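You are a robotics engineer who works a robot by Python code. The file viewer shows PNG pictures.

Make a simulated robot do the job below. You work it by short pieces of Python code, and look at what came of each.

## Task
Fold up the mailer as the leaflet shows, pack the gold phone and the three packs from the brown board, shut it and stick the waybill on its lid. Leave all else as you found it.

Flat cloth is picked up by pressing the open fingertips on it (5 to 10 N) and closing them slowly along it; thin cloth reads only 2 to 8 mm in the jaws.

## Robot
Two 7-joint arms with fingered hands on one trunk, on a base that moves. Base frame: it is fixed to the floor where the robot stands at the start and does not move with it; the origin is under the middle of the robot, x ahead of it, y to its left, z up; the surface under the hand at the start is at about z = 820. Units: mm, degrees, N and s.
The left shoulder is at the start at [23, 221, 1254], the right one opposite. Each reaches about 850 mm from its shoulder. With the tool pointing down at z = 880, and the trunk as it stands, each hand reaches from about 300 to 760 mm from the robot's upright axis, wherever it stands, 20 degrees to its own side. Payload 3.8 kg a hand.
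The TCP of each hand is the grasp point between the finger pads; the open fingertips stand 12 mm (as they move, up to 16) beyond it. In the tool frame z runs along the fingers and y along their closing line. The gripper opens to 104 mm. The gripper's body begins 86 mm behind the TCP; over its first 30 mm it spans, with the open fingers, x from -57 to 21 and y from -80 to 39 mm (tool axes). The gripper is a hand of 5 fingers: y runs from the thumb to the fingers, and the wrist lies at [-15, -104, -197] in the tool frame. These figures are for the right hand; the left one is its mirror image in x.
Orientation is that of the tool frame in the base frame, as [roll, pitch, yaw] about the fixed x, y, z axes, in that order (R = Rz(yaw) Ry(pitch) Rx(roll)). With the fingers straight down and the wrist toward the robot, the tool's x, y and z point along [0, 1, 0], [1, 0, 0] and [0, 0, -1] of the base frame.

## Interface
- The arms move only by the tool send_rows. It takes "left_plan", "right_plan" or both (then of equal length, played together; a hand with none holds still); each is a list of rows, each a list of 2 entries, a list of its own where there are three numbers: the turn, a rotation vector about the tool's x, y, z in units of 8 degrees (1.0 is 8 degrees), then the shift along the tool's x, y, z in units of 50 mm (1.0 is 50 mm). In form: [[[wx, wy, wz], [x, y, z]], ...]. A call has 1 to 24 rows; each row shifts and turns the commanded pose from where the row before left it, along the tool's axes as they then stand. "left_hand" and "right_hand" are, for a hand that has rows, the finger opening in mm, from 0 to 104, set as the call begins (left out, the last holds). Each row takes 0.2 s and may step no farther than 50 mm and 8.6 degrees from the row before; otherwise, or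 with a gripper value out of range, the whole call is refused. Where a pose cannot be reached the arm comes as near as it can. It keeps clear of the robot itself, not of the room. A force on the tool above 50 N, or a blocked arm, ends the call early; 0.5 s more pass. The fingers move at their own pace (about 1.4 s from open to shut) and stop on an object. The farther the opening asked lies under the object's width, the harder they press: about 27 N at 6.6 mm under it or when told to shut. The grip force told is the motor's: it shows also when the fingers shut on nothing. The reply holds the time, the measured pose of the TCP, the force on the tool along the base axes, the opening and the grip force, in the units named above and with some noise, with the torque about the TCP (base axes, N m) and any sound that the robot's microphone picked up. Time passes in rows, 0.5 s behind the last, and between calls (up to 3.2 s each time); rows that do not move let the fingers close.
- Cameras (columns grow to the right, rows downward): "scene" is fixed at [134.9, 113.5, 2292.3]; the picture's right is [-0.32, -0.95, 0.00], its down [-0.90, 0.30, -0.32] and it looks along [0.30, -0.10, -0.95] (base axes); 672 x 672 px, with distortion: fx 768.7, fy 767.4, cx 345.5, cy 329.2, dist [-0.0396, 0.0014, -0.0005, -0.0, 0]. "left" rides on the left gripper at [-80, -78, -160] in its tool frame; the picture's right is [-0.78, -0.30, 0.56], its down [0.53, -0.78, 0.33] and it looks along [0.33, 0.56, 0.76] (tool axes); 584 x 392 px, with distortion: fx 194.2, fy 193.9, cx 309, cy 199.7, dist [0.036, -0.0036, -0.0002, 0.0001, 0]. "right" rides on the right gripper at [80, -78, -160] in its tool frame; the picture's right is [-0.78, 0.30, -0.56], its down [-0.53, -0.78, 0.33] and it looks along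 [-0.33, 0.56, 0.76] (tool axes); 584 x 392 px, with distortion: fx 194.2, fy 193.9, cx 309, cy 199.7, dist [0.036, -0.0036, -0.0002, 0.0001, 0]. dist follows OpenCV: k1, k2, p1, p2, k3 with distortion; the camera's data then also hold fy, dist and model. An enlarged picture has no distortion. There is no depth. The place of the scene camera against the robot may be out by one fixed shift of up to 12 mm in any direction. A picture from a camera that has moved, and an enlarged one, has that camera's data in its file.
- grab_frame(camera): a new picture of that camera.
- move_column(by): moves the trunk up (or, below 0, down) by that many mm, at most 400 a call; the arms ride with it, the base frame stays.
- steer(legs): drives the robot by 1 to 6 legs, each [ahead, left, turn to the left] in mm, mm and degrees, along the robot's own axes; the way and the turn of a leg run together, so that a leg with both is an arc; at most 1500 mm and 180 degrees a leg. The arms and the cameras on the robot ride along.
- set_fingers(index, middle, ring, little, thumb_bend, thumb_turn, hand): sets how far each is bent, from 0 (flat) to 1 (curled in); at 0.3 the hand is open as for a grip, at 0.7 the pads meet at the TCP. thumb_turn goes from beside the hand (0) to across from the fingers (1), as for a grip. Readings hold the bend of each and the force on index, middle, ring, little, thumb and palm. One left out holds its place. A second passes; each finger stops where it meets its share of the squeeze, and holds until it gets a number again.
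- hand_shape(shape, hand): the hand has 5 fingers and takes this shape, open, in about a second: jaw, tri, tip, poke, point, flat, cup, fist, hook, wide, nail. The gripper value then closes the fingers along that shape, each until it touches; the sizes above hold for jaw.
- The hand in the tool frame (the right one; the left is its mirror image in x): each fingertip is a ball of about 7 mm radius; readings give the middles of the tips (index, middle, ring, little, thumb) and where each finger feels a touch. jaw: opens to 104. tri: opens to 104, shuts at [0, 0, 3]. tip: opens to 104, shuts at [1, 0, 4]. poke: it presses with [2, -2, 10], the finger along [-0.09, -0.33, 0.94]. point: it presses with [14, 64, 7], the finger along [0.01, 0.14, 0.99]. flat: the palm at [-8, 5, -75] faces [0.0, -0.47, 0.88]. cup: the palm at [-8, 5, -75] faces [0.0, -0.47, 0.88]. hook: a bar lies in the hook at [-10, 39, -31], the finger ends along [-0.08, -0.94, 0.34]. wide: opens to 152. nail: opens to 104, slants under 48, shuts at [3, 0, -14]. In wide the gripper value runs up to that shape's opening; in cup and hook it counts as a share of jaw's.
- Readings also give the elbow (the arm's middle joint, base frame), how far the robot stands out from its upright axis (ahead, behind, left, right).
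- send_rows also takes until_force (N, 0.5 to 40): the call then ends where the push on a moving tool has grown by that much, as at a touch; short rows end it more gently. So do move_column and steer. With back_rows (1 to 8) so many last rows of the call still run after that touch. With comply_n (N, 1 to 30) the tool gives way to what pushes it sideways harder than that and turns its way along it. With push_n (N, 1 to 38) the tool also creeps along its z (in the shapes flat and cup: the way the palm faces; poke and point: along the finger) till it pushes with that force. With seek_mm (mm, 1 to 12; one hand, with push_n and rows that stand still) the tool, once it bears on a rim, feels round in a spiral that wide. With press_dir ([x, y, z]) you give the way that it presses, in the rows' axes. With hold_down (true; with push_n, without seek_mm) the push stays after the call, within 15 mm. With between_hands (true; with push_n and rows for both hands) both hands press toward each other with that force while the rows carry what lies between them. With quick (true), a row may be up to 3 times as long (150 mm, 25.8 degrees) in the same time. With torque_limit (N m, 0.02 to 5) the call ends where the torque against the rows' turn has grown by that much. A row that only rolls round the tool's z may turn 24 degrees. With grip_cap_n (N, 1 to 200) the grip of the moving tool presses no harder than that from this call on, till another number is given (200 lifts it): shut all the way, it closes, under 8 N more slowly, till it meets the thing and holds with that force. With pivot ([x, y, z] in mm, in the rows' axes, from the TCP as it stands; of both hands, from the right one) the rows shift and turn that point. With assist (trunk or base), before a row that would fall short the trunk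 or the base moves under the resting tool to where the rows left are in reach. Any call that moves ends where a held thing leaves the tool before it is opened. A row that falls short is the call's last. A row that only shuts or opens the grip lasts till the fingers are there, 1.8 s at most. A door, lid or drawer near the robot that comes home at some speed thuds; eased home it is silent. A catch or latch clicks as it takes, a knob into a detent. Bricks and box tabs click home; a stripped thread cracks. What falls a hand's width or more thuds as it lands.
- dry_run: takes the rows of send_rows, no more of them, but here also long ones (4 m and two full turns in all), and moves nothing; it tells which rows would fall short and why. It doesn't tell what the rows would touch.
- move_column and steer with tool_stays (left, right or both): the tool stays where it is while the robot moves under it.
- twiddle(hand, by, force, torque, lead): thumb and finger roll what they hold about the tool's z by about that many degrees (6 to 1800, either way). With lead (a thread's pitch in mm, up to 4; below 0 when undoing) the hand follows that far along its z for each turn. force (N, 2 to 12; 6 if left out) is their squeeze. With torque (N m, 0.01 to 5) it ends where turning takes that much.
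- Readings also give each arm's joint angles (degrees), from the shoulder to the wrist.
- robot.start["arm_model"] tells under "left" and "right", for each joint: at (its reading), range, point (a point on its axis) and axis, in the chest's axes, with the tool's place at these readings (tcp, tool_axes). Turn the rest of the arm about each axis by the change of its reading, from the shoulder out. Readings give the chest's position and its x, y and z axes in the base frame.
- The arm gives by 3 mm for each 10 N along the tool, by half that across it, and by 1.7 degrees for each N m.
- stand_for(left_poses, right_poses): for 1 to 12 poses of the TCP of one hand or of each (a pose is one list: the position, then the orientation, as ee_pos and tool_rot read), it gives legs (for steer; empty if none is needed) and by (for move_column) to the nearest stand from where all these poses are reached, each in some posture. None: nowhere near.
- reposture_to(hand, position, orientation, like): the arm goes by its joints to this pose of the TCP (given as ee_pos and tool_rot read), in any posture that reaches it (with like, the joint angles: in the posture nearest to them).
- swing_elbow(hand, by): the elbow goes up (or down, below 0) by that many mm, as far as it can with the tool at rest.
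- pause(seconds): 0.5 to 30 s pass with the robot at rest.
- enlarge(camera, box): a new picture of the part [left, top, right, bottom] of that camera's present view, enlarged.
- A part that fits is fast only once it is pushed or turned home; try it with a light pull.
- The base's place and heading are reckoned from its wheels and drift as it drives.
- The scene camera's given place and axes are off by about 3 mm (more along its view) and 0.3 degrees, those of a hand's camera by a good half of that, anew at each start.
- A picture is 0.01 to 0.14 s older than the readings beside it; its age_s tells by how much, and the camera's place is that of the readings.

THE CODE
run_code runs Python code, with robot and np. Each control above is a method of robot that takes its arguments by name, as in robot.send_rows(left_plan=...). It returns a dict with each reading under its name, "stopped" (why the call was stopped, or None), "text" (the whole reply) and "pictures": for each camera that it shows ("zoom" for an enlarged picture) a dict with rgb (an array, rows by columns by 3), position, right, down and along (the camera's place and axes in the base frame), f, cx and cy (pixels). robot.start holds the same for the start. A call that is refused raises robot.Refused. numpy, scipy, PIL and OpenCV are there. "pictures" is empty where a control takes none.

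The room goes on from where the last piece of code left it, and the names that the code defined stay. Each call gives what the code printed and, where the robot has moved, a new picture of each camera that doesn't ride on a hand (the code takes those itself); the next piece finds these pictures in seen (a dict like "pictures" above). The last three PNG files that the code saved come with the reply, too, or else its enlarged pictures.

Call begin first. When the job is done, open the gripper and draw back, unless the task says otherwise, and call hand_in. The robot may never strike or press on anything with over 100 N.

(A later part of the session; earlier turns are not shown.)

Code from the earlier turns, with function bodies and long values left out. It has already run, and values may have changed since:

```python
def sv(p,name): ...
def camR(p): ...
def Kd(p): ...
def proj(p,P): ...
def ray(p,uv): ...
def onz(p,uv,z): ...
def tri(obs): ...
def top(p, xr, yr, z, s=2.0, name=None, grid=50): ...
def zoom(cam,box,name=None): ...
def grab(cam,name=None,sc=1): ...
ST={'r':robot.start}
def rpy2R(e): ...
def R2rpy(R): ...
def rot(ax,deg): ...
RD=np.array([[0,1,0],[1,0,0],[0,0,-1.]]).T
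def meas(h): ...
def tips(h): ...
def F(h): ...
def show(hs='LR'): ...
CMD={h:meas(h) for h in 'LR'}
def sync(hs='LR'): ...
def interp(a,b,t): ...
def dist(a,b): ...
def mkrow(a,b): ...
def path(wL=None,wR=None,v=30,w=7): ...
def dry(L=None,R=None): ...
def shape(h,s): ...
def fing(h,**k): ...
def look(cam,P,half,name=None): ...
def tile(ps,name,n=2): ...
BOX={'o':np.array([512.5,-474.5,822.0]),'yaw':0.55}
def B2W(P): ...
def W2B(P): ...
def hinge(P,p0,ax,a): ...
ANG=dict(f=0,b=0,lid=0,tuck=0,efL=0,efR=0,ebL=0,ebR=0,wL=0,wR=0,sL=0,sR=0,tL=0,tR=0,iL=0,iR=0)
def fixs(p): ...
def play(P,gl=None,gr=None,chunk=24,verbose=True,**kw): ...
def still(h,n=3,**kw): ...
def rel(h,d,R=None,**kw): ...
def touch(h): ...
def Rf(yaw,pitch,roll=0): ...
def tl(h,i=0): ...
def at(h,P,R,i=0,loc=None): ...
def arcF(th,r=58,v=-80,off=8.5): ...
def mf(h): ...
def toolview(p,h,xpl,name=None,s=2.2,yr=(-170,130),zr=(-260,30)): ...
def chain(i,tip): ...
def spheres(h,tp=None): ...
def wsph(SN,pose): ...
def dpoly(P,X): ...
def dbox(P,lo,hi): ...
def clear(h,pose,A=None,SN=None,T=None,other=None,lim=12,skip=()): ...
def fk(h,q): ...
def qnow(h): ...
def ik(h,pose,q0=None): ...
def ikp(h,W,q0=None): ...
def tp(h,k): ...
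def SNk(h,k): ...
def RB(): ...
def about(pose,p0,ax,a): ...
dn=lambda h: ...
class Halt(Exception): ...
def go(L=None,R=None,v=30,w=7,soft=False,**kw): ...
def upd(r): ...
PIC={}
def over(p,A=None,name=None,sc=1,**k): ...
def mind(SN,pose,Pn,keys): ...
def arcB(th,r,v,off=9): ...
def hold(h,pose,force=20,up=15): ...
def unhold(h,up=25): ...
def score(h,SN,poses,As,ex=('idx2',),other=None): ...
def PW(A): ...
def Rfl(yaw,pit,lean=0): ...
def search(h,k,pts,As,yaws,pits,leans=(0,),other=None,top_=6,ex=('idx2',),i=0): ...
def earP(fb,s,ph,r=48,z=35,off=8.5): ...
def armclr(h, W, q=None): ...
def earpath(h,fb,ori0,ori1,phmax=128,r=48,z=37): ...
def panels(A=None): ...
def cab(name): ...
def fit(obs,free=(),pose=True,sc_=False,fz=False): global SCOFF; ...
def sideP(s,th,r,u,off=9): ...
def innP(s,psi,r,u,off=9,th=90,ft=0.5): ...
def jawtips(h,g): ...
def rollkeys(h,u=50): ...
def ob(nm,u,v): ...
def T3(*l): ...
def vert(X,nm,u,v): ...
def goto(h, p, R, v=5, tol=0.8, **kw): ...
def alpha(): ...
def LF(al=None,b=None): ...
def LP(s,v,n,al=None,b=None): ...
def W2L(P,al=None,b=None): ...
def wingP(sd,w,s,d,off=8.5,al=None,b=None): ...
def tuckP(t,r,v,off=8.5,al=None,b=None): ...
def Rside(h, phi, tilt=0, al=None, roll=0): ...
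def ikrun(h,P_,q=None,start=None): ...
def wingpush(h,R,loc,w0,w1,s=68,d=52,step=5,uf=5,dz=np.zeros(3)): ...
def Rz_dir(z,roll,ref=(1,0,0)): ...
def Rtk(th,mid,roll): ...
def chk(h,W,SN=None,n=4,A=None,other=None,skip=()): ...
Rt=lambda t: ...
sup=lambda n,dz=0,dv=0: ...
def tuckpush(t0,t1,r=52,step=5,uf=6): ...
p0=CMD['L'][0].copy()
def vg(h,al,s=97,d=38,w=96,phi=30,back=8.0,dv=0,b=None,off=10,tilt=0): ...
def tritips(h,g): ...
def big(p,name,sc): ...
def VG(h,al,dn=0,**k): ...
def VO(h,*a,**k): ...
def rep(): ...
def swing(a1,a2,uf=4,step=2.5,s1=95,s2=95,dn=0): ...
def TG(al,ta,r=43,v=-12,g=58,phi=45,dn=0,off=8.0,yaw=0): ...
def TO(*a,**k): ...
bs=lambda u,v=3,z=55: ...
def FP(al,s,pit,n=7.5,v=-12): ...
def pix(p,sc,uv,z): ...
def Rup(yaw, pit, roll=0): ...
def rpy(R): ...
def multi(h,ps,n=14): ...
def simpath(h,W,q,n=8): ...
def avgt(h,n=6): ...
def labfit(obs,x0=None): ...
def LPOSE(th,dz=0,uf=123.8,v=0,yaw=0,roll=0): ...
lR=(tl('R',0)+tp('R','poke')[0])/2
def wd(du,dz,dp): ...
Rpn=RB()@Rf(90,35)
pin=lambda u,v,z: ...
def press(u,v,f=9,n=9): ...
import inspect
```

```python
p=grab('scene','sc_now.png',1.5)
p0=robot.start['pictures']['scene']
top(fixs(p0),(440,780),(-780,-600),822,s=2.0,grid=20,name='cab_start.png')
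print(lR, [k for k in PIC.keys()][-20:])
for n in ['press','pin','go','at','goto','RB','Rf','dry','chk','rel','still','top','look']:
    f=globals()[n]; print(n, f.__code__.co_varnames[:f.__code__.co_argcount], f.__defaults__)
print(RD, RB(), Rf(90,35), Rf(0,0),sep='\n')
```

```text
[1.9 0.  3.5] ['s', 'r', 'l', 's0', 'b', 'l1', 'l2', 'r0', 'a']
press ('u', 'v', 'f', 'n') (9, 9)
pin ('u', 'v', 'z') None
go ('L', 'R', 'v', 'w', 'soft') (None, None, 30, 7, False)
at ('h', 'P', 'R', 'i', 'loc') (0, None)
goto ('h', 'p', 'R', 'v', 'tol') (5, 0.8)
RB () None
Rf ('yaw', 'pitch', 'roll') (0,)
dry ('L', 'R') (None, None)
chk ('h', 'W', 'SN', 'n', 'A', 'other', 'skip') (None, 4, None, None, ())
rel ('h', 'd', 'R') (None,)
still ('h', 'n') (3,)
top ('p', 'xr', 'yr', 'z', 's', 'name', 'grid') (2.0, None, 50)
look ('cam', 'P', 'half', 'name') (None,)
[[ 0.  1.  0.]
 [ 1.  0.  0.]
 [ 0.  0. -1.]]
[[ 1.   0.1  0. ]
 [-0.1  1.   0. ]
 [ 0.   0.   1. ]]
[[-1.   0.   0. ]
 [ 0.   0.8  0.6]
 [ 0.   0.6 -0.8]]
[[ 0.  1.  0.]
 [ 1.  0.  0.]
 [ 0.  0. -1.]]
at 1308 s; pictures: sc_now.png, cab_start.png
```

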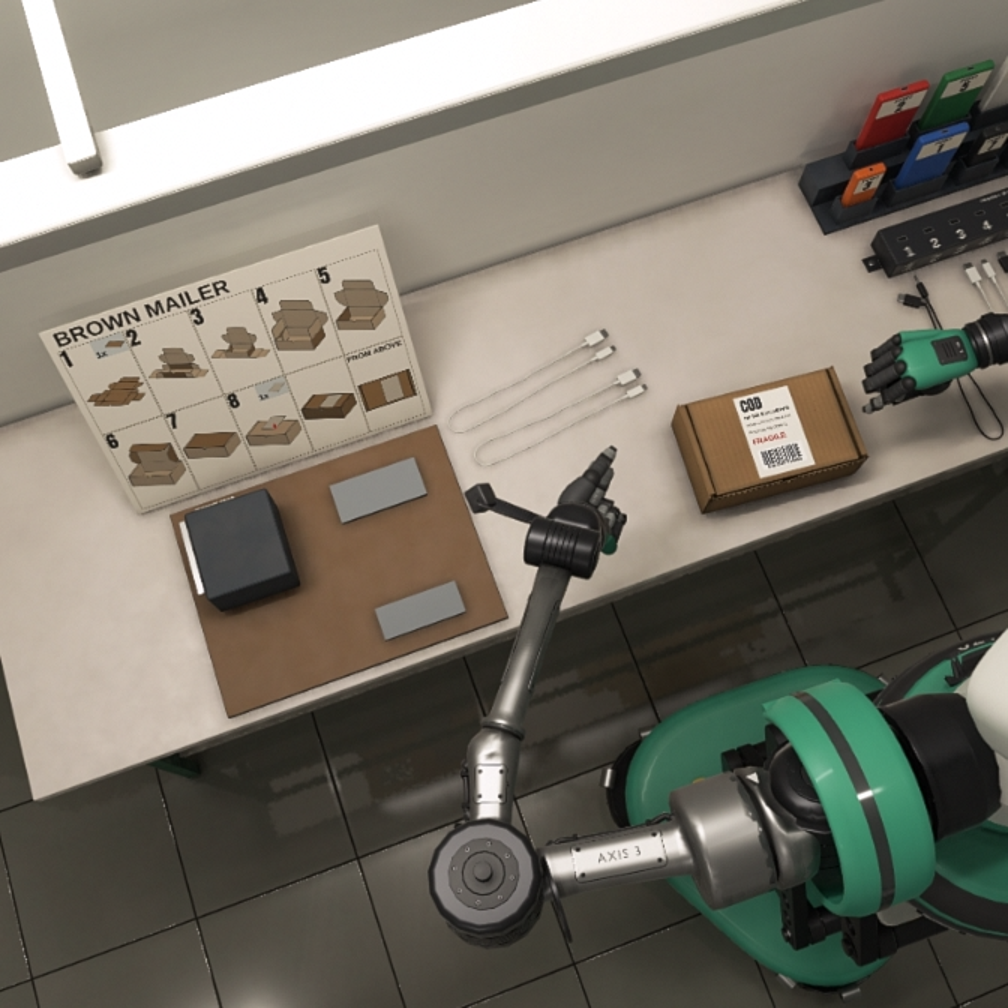

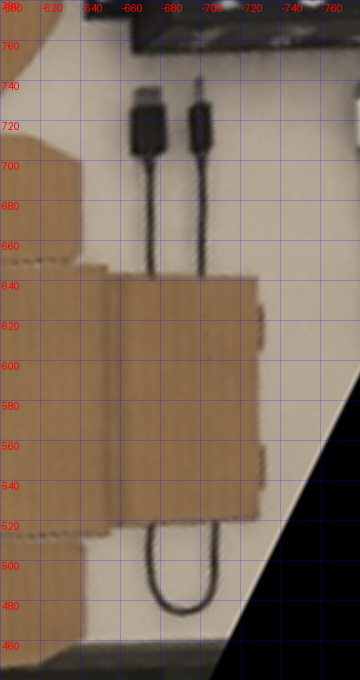

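```python
zoom('scene',[150,200,300,320],'lf.png')
zoom('scene',[435,225,595,355],'bx.png')
print(pin(0,0,0), BOX, ANG)
```

```text
(array([ 499.1, -389.5,  825.4]), array([[-1. ,  0. ,  0. ],
       [ 0.1,  0.8,  0.6],
       [ 0. ,  0.6, -0.8]])) {'o': array([ 497.2, -387.4,  822.5]), 'yaw': np.float64(-3.119894901720413)} {'f': np.float64(87.36950965980866), 'b': np.float64(91.2508177033708), 'lid': np.float64(90.54648252090291), 'tuck': 90, 'efL': 90, 'efR': 90, 'ebL': 90, 'ebR': 90, 'wL': 88, 'wR': 88, 'sL': 90, 'sR': 90, 'tL': 90, 'tR': 90, 'iL': 90, 'iR': 90}
at 1308 s; pictures: lf.png, bx.png
```

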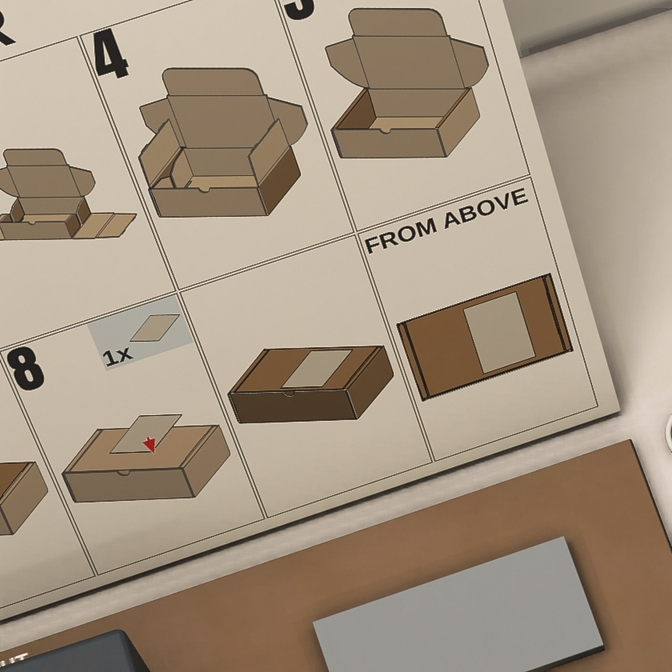

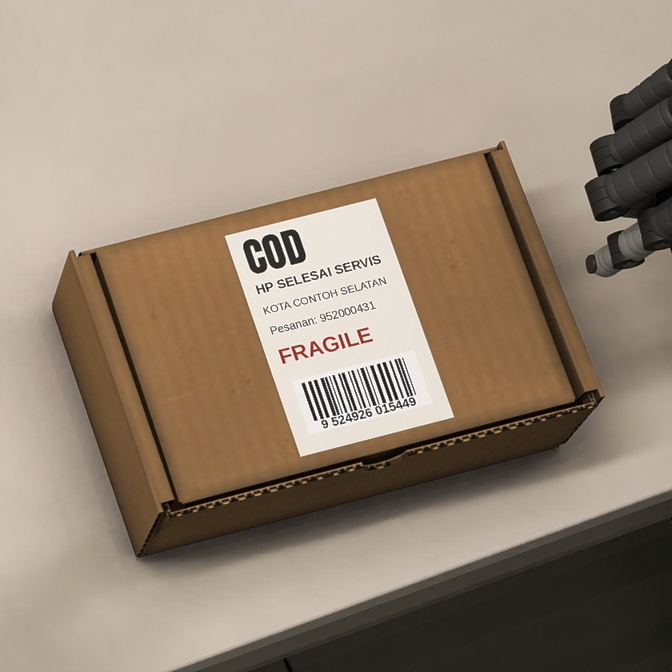

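```python
print(tips('R'))
for i in range(5): print(i, tl('R',i))
for pit in (35,45,50,55):
    R=RB()@Rf(90,pit)
    print(pit,[np.round((R@(tl('R',i)-tl('R',0)))[2],1) for i in range(5)])
import dis
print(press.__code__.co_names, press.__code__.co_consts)
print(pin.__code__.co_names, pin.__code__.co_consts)
print(B2W([0,0,55]), W2B(np.array([540,-390,878.])))
grab('right','r.png',2)
```

```text
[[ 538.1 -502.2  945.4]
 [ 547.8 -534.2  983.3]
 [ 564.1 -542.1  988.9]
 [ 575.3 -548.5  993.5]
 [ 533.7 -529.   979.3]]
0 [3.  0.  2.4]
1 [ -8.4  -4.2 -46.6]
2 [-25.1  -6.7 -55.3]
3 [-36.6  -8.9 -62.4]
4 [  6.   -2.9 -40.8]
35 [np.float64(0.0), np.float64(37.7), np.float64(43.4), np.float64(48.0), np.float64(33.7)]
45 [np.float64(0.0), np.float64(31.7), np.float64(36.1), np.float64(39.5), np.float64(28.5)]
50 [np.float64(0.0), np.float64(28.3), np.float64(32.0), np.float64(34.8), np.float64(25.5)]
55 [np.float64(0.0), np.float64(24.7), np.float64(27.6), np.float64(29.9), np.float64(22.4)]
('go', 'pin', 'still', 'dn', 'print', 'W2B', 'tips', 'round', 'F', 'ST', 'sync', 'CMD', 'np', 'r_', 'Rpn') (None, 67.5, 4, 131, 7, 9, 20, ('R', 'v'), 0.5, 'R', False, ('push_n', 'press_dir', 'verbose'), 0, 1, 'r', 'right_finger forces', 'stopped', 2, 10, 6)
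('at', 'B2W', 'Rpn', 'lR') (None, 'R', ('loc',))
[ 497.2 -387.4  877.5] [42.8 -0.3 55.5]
at 1308 s; pictures: r.png
```

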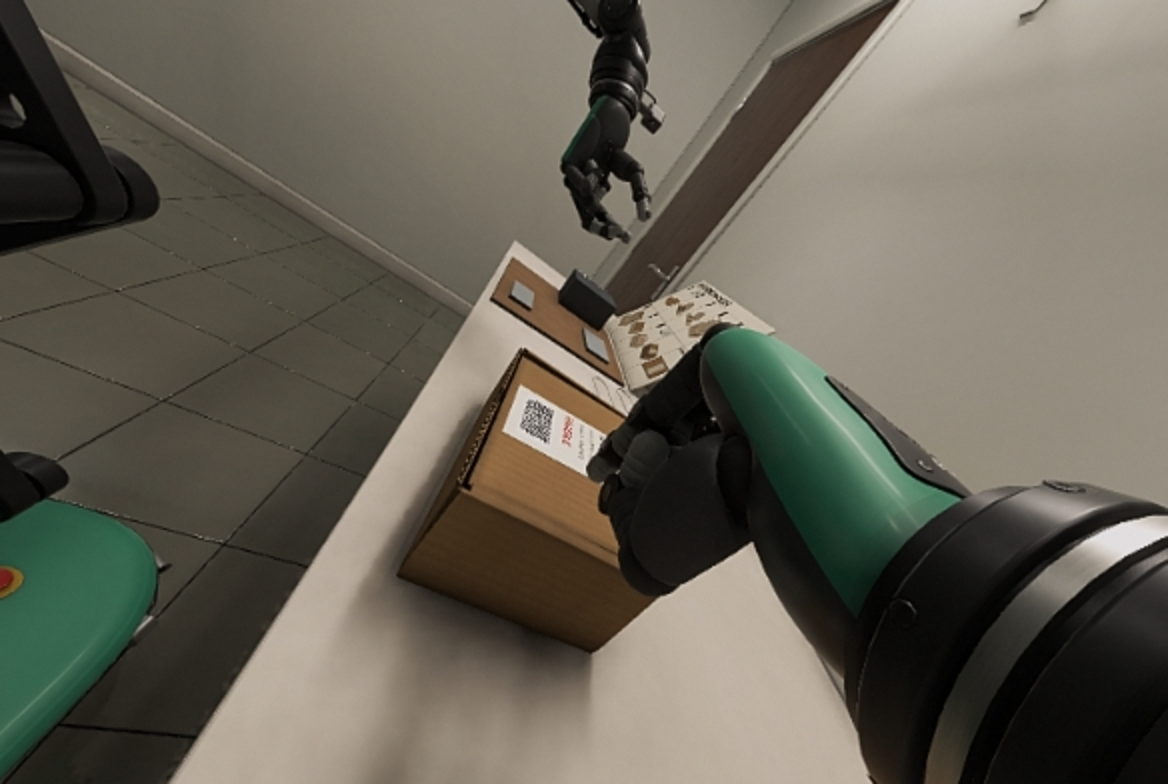

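```python
sync()
Rw=RB()@Rf(90,48)
pa=at('R',B2W([65,10,100]),Rw,loc=lR)
pb=at('R',B2W([65,10,71]),Rw,loc=lR)
print(dry(R=[pa,pb]))
t=dry(R=[pa,pb])
if 'every row' in t:
    go(R=pa,v=20)
    go(R=pb,v=6,until_force=3)
    show(); print(W2B(tips('R')[0]))
    still('R',8,push_n=3,press_dir=dn('R'))
    show(); print(W2B(tips('R')[0]), touch('R'))
    z0=zoom('scene',[435,225,595,355],'bx0.png')
```

```text
every row is in reach
right fingertips at the last pose, as now bent (base frame): [[562.0, -380.0, 893.0], [572.0, -420.0, 923.0], [587.0, -429.0, 927.0], [599.0, -436.0, 930.0], [557.0, -414.0, 920.0]]
  >> stopped in row 5 (right hand): the force on the tool changed by as much as was asked; the commanded pose now lies on the row's line, as far along as the tool got
L p [ 540.5 -130.1 1039.9] rpy [-109.9    0.1 -134.9] F [0.8 0.1 1.4] gap 19.9 ff [0.0, 0.1, 0.1, 0.0, 0.1, 0.1] q [63, 90, -74, 125, -91, 47, -12]
R p [ 564.3 -382.3  899.2] rpy [132.3  -0.2 177. ] F [-1.   0.2  2.6] gap 0.1 ff [1.0, 0.0, 0.0, 0.0, 0.6, 0.1] q [25, 13, -21, 65, 106, -74, -95]
[64.9 11.8 76. ]
L p [ 540.3 -130.1 1040. ] rpy [-109.9    0.1 -134.9] F [ 0.1 -0.4  1. ] gap 19.9 ff [0.0, 0.0, 0.1, 0.0, 0.0, 0.0] q [63, 90, -74, 125, -91, 47, -12]
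R p [ 564.2 -382.2  899. ] rpy [132.3  -0.1 176.9] F [-0.9 -0.3  3.2] gap 0.1 ff [1.4, 0.1, 0.0, 0.0, 1.8, 0.0] q [25, 13, -21, 65, 106, -74, -95]
[64.8 11.9 75.8] [[2.3, -2.4, 6.5], None, None, None, [0.0, -52.2, -45.7]]
at 1314 s; pictures: scene, bx0.png
```

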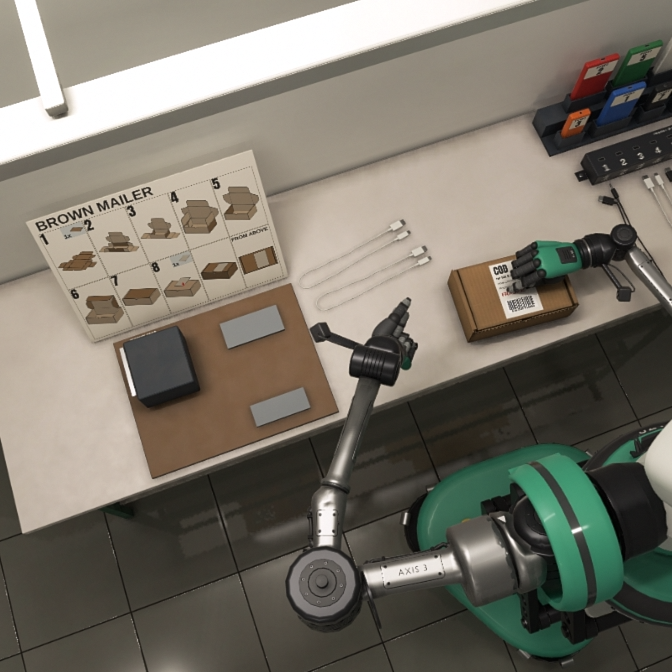

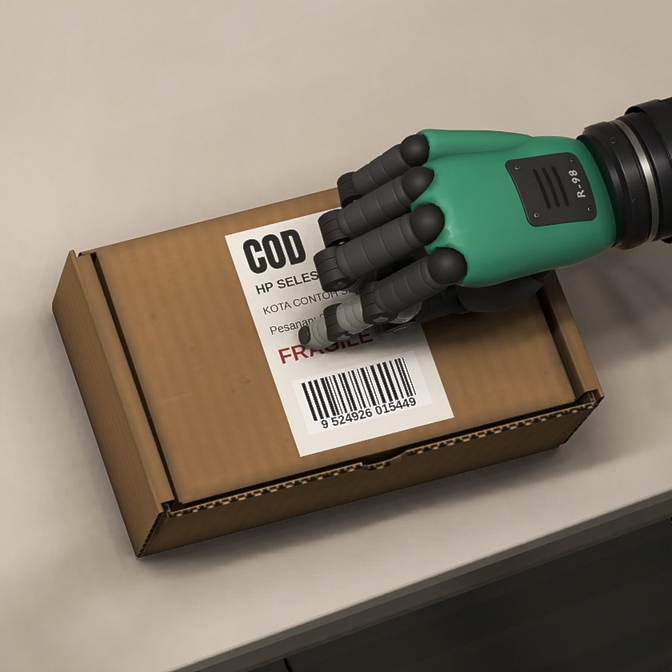

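```python
sync()
Rw=RB()@Rf(90,43)
go(R=at('R',B2W([65,10,81]),Rw,loc=lR),v=5,w=3)
go(R=at('R',B2W([65,10,73]),Rw,loc=lR),v=4,until_force=2)
still('R',6,push_n=3,press_dir=dn('R'))
show(); print(W2B(tips('R')[0]), touch('R'))
for k in range(3):
    sync()
    p,R=CMD['R']
    d=RB()@np.array([0,-5.,0])
    go(R=(p+d,R),v=1.5,push_n=3,press_dir=dn('R'))
    print(np.round(F('R'),1), np.round(W2B(tips('R')[0]),1), touch('R'))
z1=zoom('scene',[435,225,595,355],'bx1.png')
```

```text
>> stopped in row 2 (right hand): the force on the tool changed by as much as was asked; the commanded pose now lies on the row's line, as far along as the tool got
L p [ 540.4 -130.  1039.9] rpy [-109.9    0.1 -134.9] F [-0.4 -0.1 -0.3] gap 19.9 ff [0.1, 0.1, 0.1, 0.0, 0.0, 0.0] q [63, 90, -74, 125, -91, 47, -12]
R p [ 565.1 -382.7  897. ] rpy [136.5   0.  176.9] F [ 0.1 -0.2  2.6] gap 0.1 ff [3.3, 0.0, 0.0, 0.0, 0.0, 0.0] q [25, 14, -22, 68, 102, -72, -91]
[65.7 11.4 73.6] [[1.4, -2.0, 6.2], None, None, None, None]
[1.1 1.5 3.1] [66.8  6.7 73.9] [[2.7, -2.0, 7.2], None, None, None, None]
[0.2 0.9 3.7] [64.6  3.7 74.9] [[1.8, -3.2, 7.4], None, None, None, None]
[0.  1.3 3. ] [64.7 -4.8 75.4] [[1.6, -4.0, 6.5], None, None, None, None]
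at 1321 s; pictures: scene, bx1.png
```

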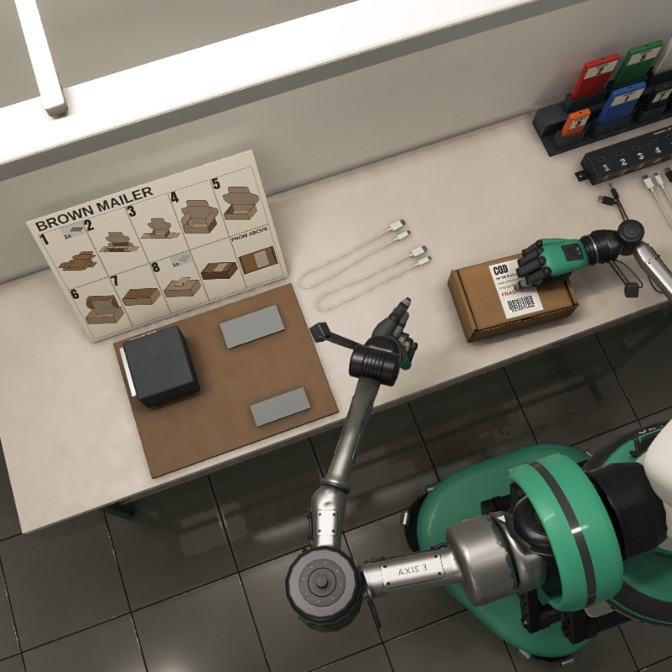

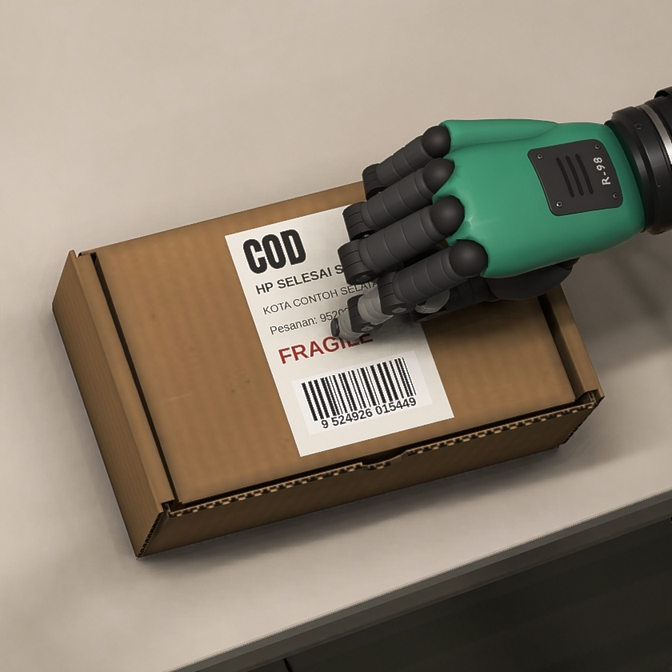

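```python
sync()
go(R=at('R',B2W([65,-5,100]),Rw,loc=lR),v=10)
Rfl=RB()@Rf(90,12)
pa=(B2W([65,-105,150]),Rfl)
t=dry(R=[pa]); print(t)
if 'every row' in t:
    go(R=pa,v=20)
    shape('R','flat')
    sync(); show()
    for i in range(5): print(i, tl('R',i), np.round(W2B(tips('R')[i]),1))
    grab('right','r.png',2)
```

```text
every row is in reach
right fingertips at the last pose, as now bent (base frame): [[554.0, -496.0, 968.0], [565.0, -510.0, 1017.0], [581.0, -515.0, 1024.0], [593.0, -520.0, 1030.0], [551.0, -507.0, 1011.0]]
L p [ 540.6 -130.1 1039.8] rpy [-109.9    0.1 -134.9] F [ 0.5 -0.2 -0.6] gap 19.9 ff [0.0, 0.1, 0.1, 0.1, 0.0, 0.0] q [63, 90, -74, 125, -91, 47, -12]
R p [ 556.7 -495.2  972.2] rpy [168.3   0.2 176.9] F [0.2 0.3 0.3] gap 96.1 ff [0.0, 0.0, 0.0, 0.1, 0.1, 0.0] q [34, 34, -27, 93, 86, -81, -59]
0 [ 11.5  92.8 -19.7] [ 53.6 -17.6 187.8]
1 [-11.9 100.6 -13.7] [ 77.   -8.7 183.6]
2 [-32.   89.  -14.9] [ 97.1 -20.3 182.4]
3 [-53.7  66.5 -26.8] [118.8 -44.7 189.6]
4 [ 42.9  54.6 -47.3] [ 22.1 -60.6 206.9]
at 1325 s; pictures: scene, r.png
```

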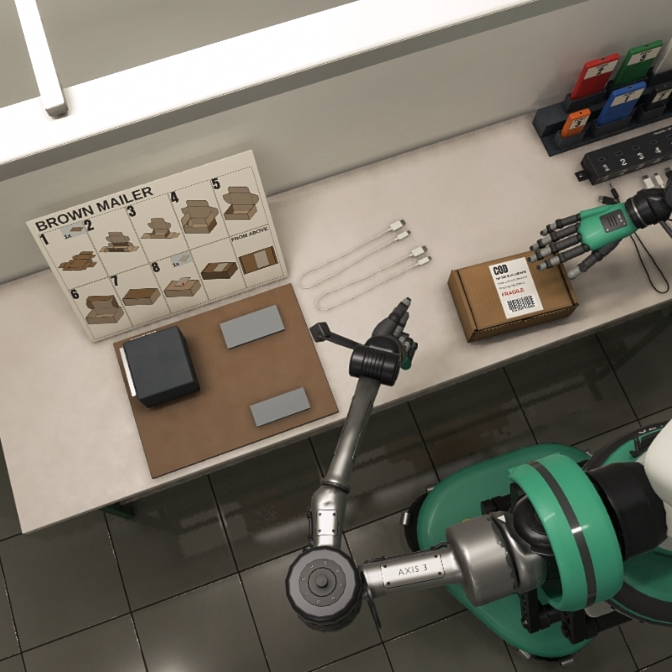

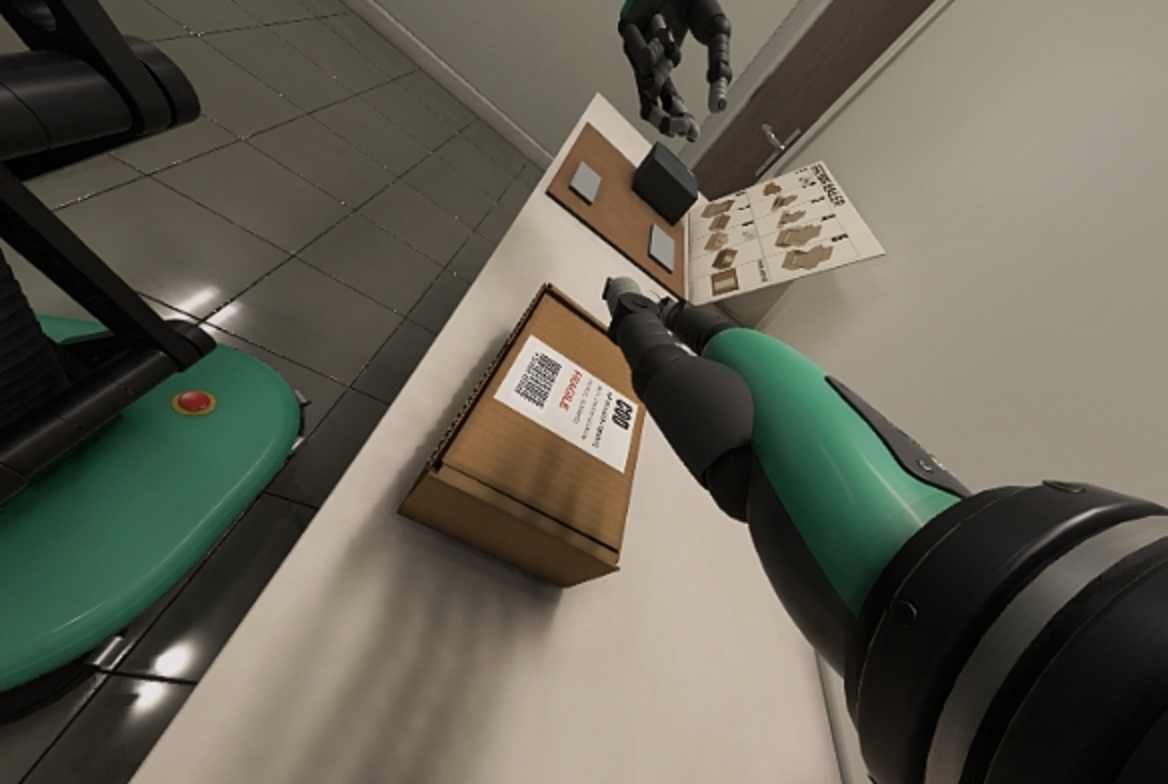

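```python
sync()
lm=np.array([-11.5,100.5,-14.])
pa=at('R',B2W([62,24,100]),Rfl,loc=lm)
pb=at('R',B2W([62,24,72]),Rfl,loc=lm)
t=dry(R=[pa,pb]); print(t)
if 'every row' in t:
    go(R=pa,v=15)
    go(R=pb,v=5,until_force=2)
    still('R',6,push_n=3,press_dir=dn('R'))
    show(); print(np.round([W2B(x) for x in tips('R')],1), touch('R'))
    z0=zoom('scene',[435,225,595,355],'bx0.png')
    for k in range(3):
        sync()
        p,R=CMD['R']
        d=RB()@np.array([0,-5.,0])
        go(R=(p+d,R),v=1.5,push_n=3,press_dir=dn('R'))
        print(np.round(F('R'),1), np.round(W2B(tips('R')[1]),1), touch('R'))
    z1=zoom('scene',[435,225,595,355],'bx1.png')
```

```text
every row is in reach
right fingertips at the last pose, as now bent (base frame): [[538.0, -375.0, 898.0], [560.0, -368.0, 893.0], [581.0, -380.0, 893.0], [601.0, -406.0, 900.0], [504.0, -416.0, 917.0]]
L p [ 540.4 -130.2 1039.9] rpy [-109.9    0.1 -134.9] F [ 0.9 -0.6  0.8] gap 19.9 ff [0.0, 0.0, 0.0, 0.1, 0.1, 0.0] q [63, 90, -74, 125, -91, 47, -12]
R p [ 544.7 -462.1  854.4] rpy [167.6  -0.1 176.8] F [0.  1.2 1.6] gap 0.0 ff [0.0, 2.0, 0.1, 0.1, 0.0, 0.1] q [26, 28, -32, 83, 81, -71, -70]
[[ 39.8  16.6  75.6]
 [ 62.9  28.3  74.1]
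 [ 83.7  18.1  76.5]
 [106.4  -5.6  84.1]
 [ 10.5 -27.9  89.9]] [None, [-11.5, 106.6, -15.3], None, None, None]
[0.3 1.3 2.7] [62.4 23.3 73.1] [None, [-11.0, 105.9, -15.0], [-32.8, 96.0, -18.1], None, None]
[-0.1  1.7  3.8] [63.3 18.6 74.1] [None, [-11.3, 105.1, -13.8], None, None, None]
[0.9 0.5 3.2] [61.8 13.2 73.8] [None, [-11.0, 103.6, -14.4], None, None, None]
at 1333 s; pictures: scene, bx0.png, bx1.png
```

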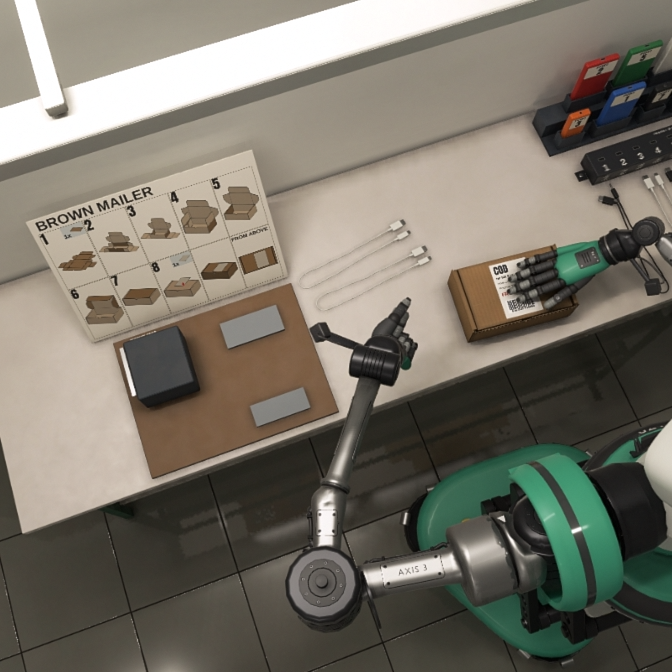

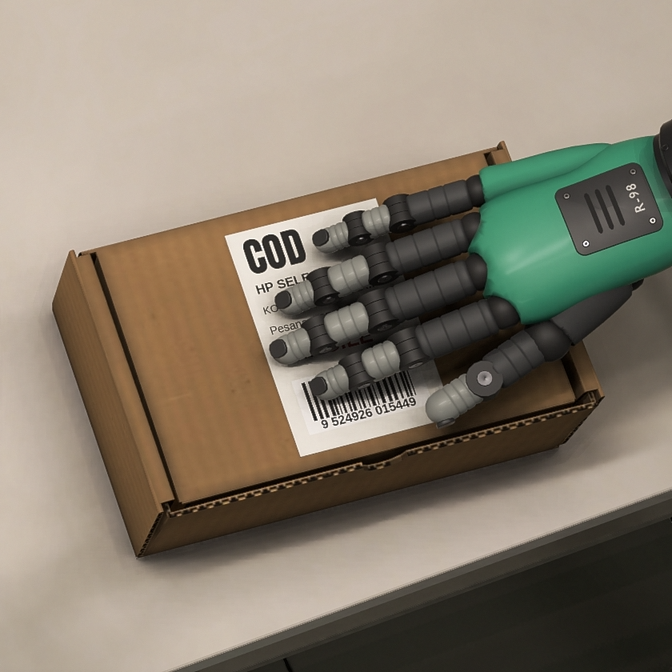

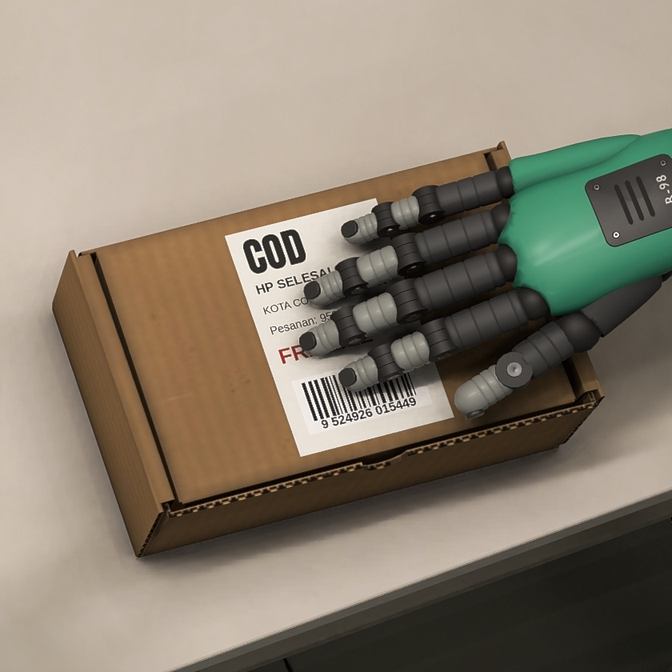

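```python
sync()
go(R=at('R',B2W([62,10,190]),Rfl,loc=lm),v=15)
shape('R','poke'); sync()
Rv=RB()@Rf(90,22)
pa=at('R',B2W([65,47,110]),Rv,loc=lR)
pb=at('R',B2W([65,47,73]),Rv,loc=lR)
t=dry(R=[pa,pb]); print(t)
if 'every row' in t:
    go(R=pa,v=20)
    go(R=at('R',B2W([65,47,85]),Rv,loc=lR),v=10)
    go(R=pb,v=4,until_force=2)
    still('R',6,push_n=2,press_dir=dn('R'))
    print(np.round(F('R'),1), np.round(W2B(tips('R')[0]),1), touch('R'))
    z0=zoom('scene',[480,250,560,330],'bx0.png')
    for k in range(10):
        sync()
        p,R=CMD['R']
        d=RB()@np.array([0,-2.5,0])
        go(R=(p+d,R),v=1.0,push_n=2,press_dir=dn('R'))
        print(np.round(F('R'),1), np.round(W2B(tips('R')[0]),1), np.round(W2B(meas('R')[0]),1), touch('R')[0])
    z1=zoom('scene',[480,250,560,330],'bx1.png')
```

```text
every row is in reach
right fingertips at the last pose, as now bent (base frame): [[566.0, -337.0, 897.0], [575.0, -367.0, 939.0], [591.0, -373.0, 945.0], [605.0, -377.0, 948.0], [557.0, -359.0, 935.0]]
  >> stopped in row 3 (right hand): the force on the tool changed by as much as was asked; the commanded pose now lies on the row's line, as far along as the tool got
[0.6 0.3 1.9] [66.1 46.8 75. ] [[2.8, -0.3, 7.8], None, None, None, None]
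[0.  0.2 1.1] [65.  46.8 75.3] [67.2 43.4 77.4] [2.4, 0.0, 9.1]
[-1.1  0.8  0.8] [63.8 40.  75.7] [66.7 41.  77.5] [2.7, -4.0, 8.0]
[-0.7 -0.4  1.6] [65.8 40.4 75.6] [67.1 37.8 77.8] [3.3, 0.5, 8.6]
[0.3 0.3 2.5] [66.7 38.6 75.4] [68.  36.  77.6] [3.0, 2.3, 8.9]
[0.  0.9 1.9] [65.4 35.  75. ] [66.7 32.3 77.2] [2.1, -0.3, 7.7]
[-0.1 -0.2  1.5] [65.6 30.3 75.5] [67.9 29.2 78.1] [2.0, -3.1, 7.8]
[ 0.3 -0.1  0.9] [65.  31.3 75. ] [67.4 26.9 77.6] [1.7, 0.5, 9.4]
[0.5 0.4 1.9] [65.  30.4 74.2] [67.2 24.8 76.4] [1.1, 1.6, 8.6]
[-0.5  1.   2. ] [65.2 26.1 75.5] [67.8 21.9 77.1] [1.6, 1.0, 8.5]
[-1.2  0.7  2.5] [65.3 24.3 74.8] [67.9 20.1 76.4] [1.6, 1.3, 8.7]
at 1353 s; pictures: scene, bx0.png, bx1.png
```

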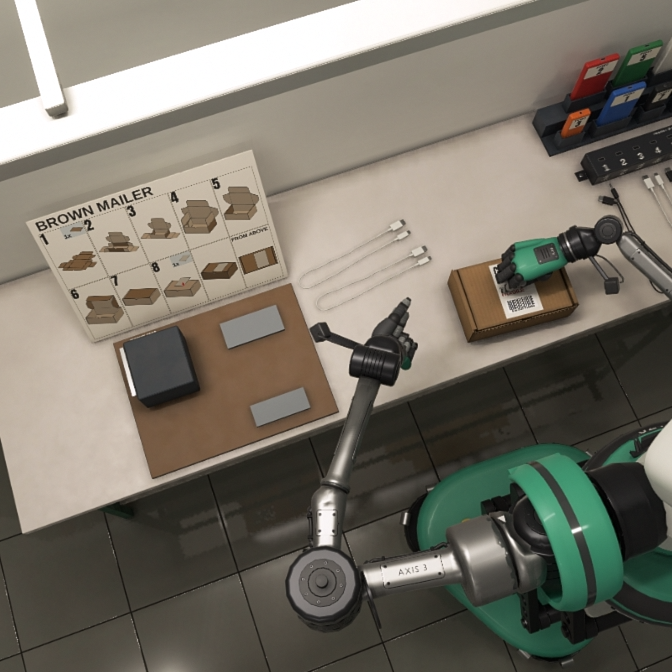

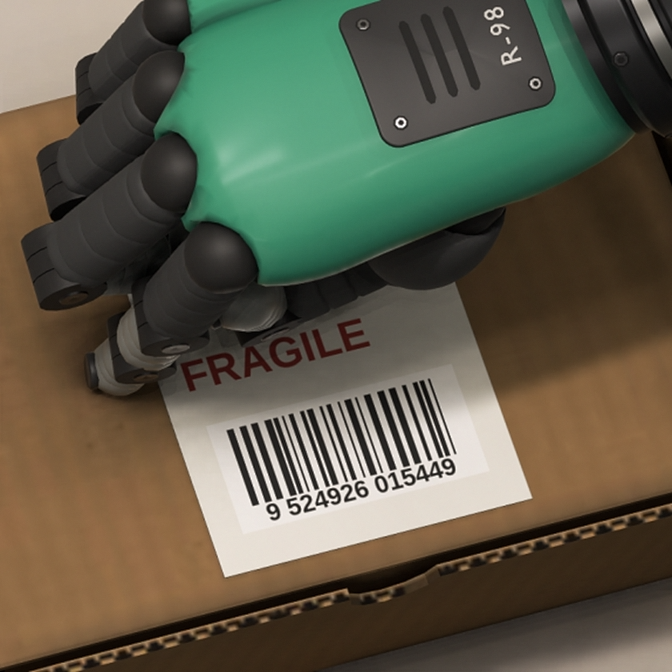

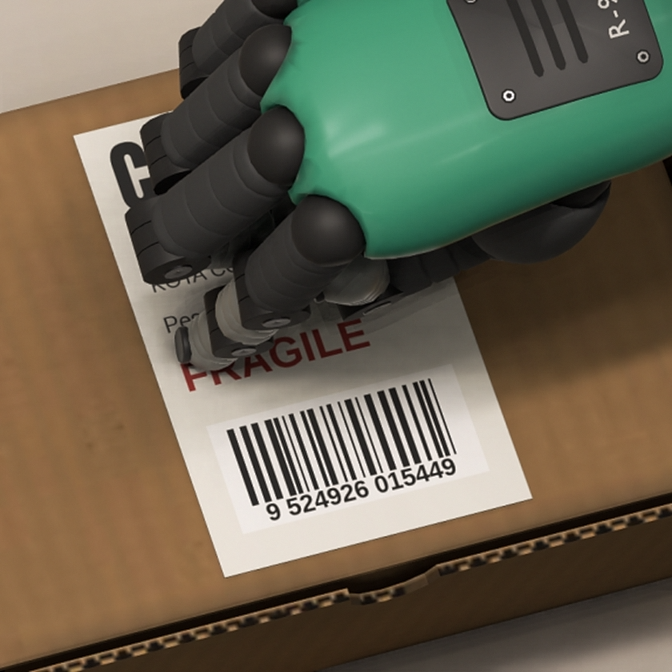

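```python
sync()
go(R=at('R',B2W([65,22,130]),Rv,loc=lR),v=12)
Rc=Rf(-5,32)
W=[at('R',np.array([600,-520,985.]),Rf(50,28),loc=lR),at('R',np.array([690,-650,930.]),Rc,loc=lR)]
t=dry(R=W); print(t)
print(dry(R=W+[at('R',np.array([725,-680,831.]),Rc,loc=lR)]))
if 'every row' in t:
    go(R=W,v=25)
    show()
    grab('right','r.png',2)
    cab('cab_now.png')
```

```text
every row is in reach
right fingertips at the last pose, as now bent (base frame): [[692.0, -650.0, 931.0], [660.0, -658.0, 971.0], [652.0, -674.0, 976.0], [646.0, -685.0, 981.0], [666.0, -644.0, 966.0]]
every row is in reach
right fingertips at the last pose, as now bent (base frame): [[727.0, -680.0, 832.0], [695.0, -688.0, 872.0], [687.0, -703.0, 877.0], [681.0, -715.0, 882.0], [701.0, -673.0, 867.0]]
L p [ 540.9 -130.  1039.8] rpy [-110.     0.1 -135. ] F [ 0.2 -0.2  0. ] gap 19.9 ff [0.0, 0.0, 0.0, 0.0, 0.1, 0.1] q [63, 90, -74, 126, -91, 47, -12]
R p [ 688.7 -652.1  933.3] rpy [148.   -0.1  85.1] F [-0.2  0.2 -0.2] gap 0.0 ff [0.1, 0.1, 0.0, 0.0, 0.1, 0.0] q [8, 8, 1, 99, 1, -36, 7]
at 1357 s; pictures: scene, r.png, cab_now.png
```

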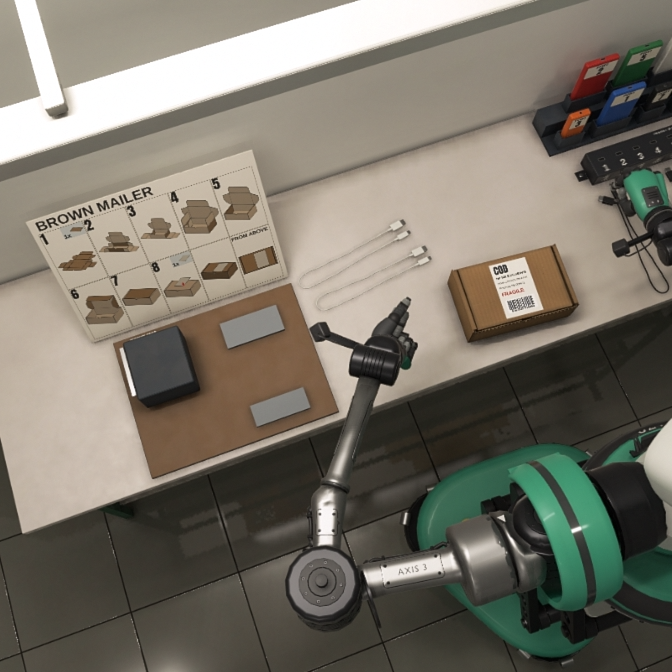

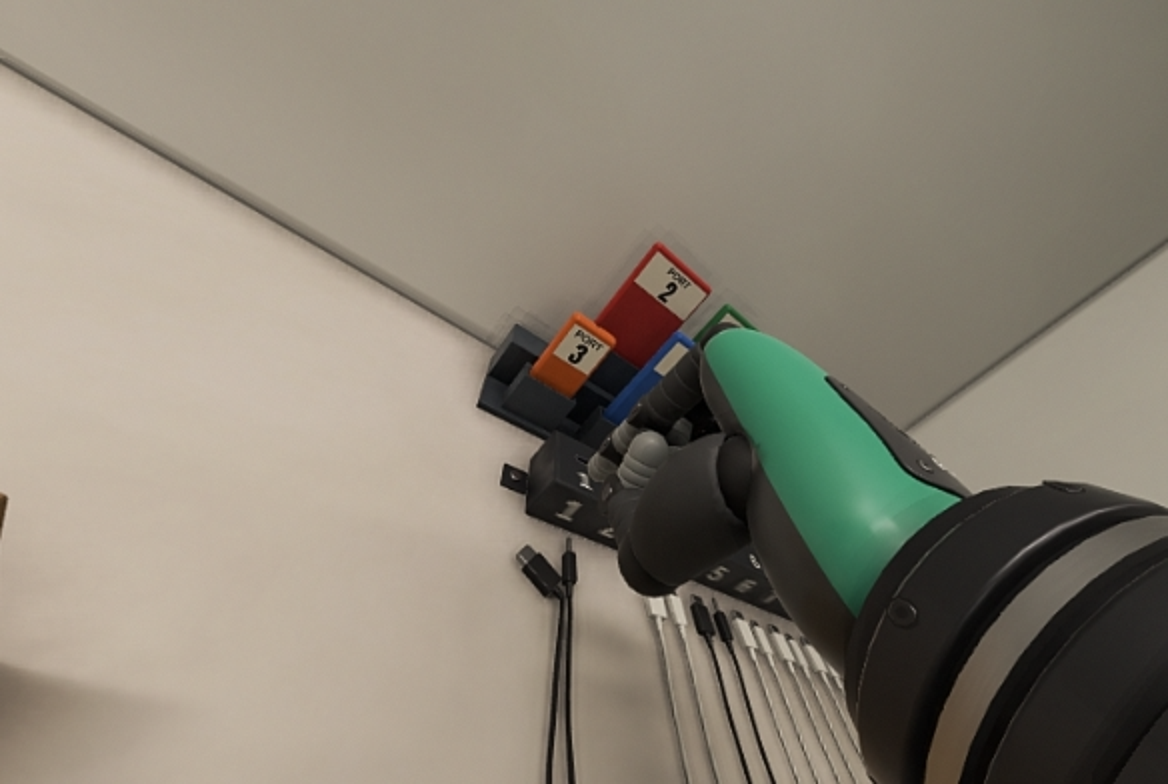

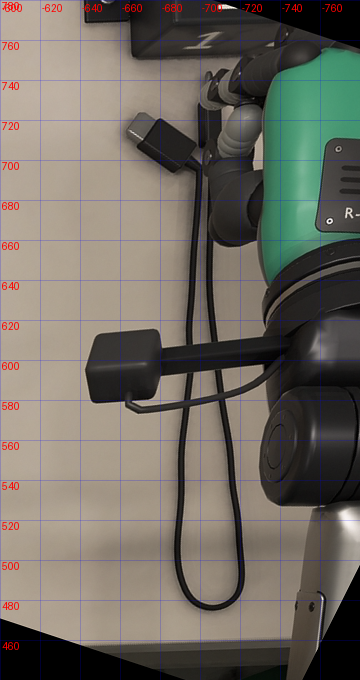

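```python
go(R=at('R',np.array([690,-640,890.]),Rc,loc=lR),v=12)
pr=look('right',np.array([715,-685,824.]),45,'rz.png')
top(pr,(660,790),(-740,-620),826,s=5,grid=10,name='rt.png')
ps=fixs(zoom('scene',[575,165,645,235]))
top(ps,(660,790),(-740,-620),826,s=5,grid=10,name='st.png');
```

```text
at 1359 s; pictures: scene, rz.png, rt.png, st.png
```

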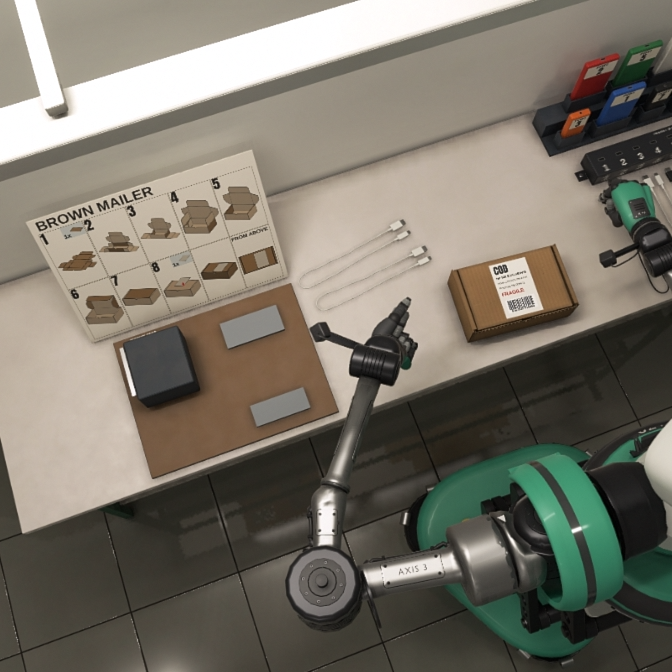

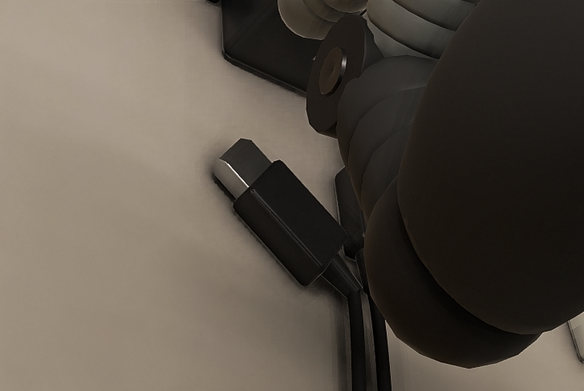

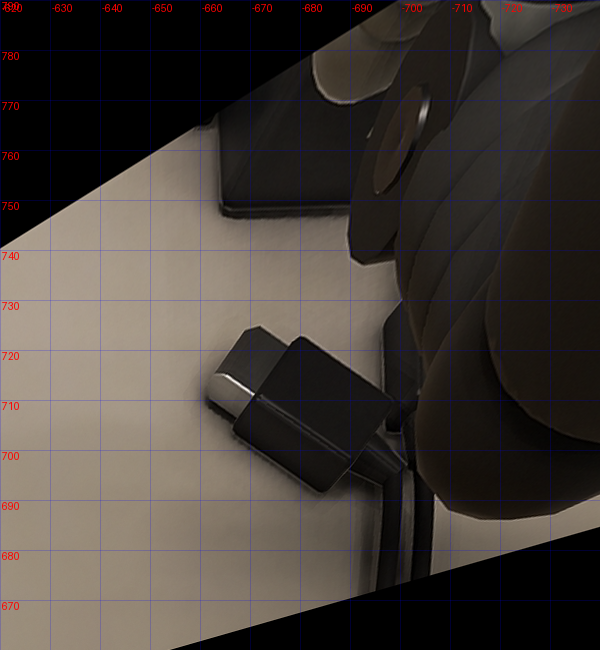

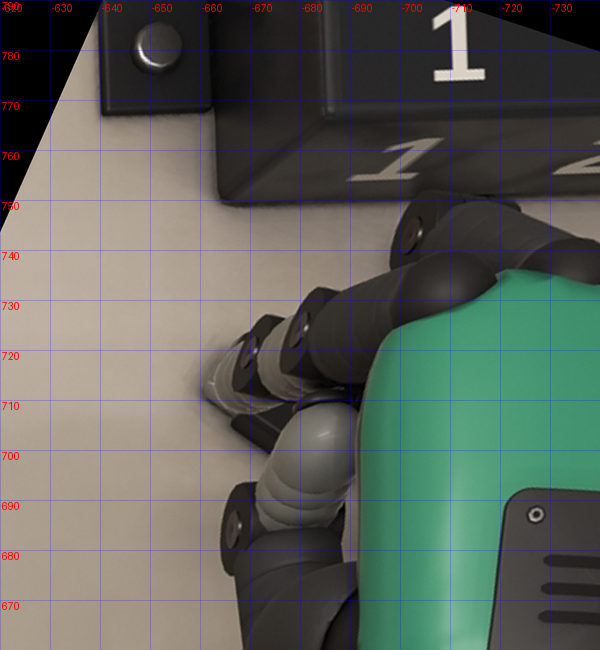

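```python
def fp(x,y,z): return at('R',np.array([x,y,z],float),Rc,loc=lR)
go(R=fp(699,-655,845),v=10)
go(R=fp(699,-655,826),v=4,until_force=1.5)
print(np.round(F('R'),1), np.round(tips('R')[0],1), touch('R'))
p,R=meas('R'); zt=(p+R@lR)[2]; print(zt)
sync()
zc=zt+1.2
go(R=fp(699,-655,zc),v=3)
show()
pr=look('right',np.array([712,-678,824.]),40,'rz0.png')
```

```text
[-0.4  0.4  0.8] [ 702.2 -656.4  826.6] [[2.6, -2.2, 9.6], None, None, None, None]
825.5893183691325
L p [ 540.5 -130.1 1039.8] rpy [-110.     0.1 -135. ] F [-0.1  0.4  0. ] gap 19.9 ff [0.0, 0.0, 0.0, 0.0, 0.0, 0.0] q [63, 90, -74, 125, -91, 47, -12]
R p [ 695.9 -656.1  830. ] rpy [147.9   0.1  85.1] F [ 0.5 -0.6 -0.4] gap 0.0 ff [0.0, 0.0, 0.0, 0.0, 0.0, 0.0] q [9, 11, -4, 80, -8, -18, 21]
at 1362 s; pictures: scene, rz0.png
```

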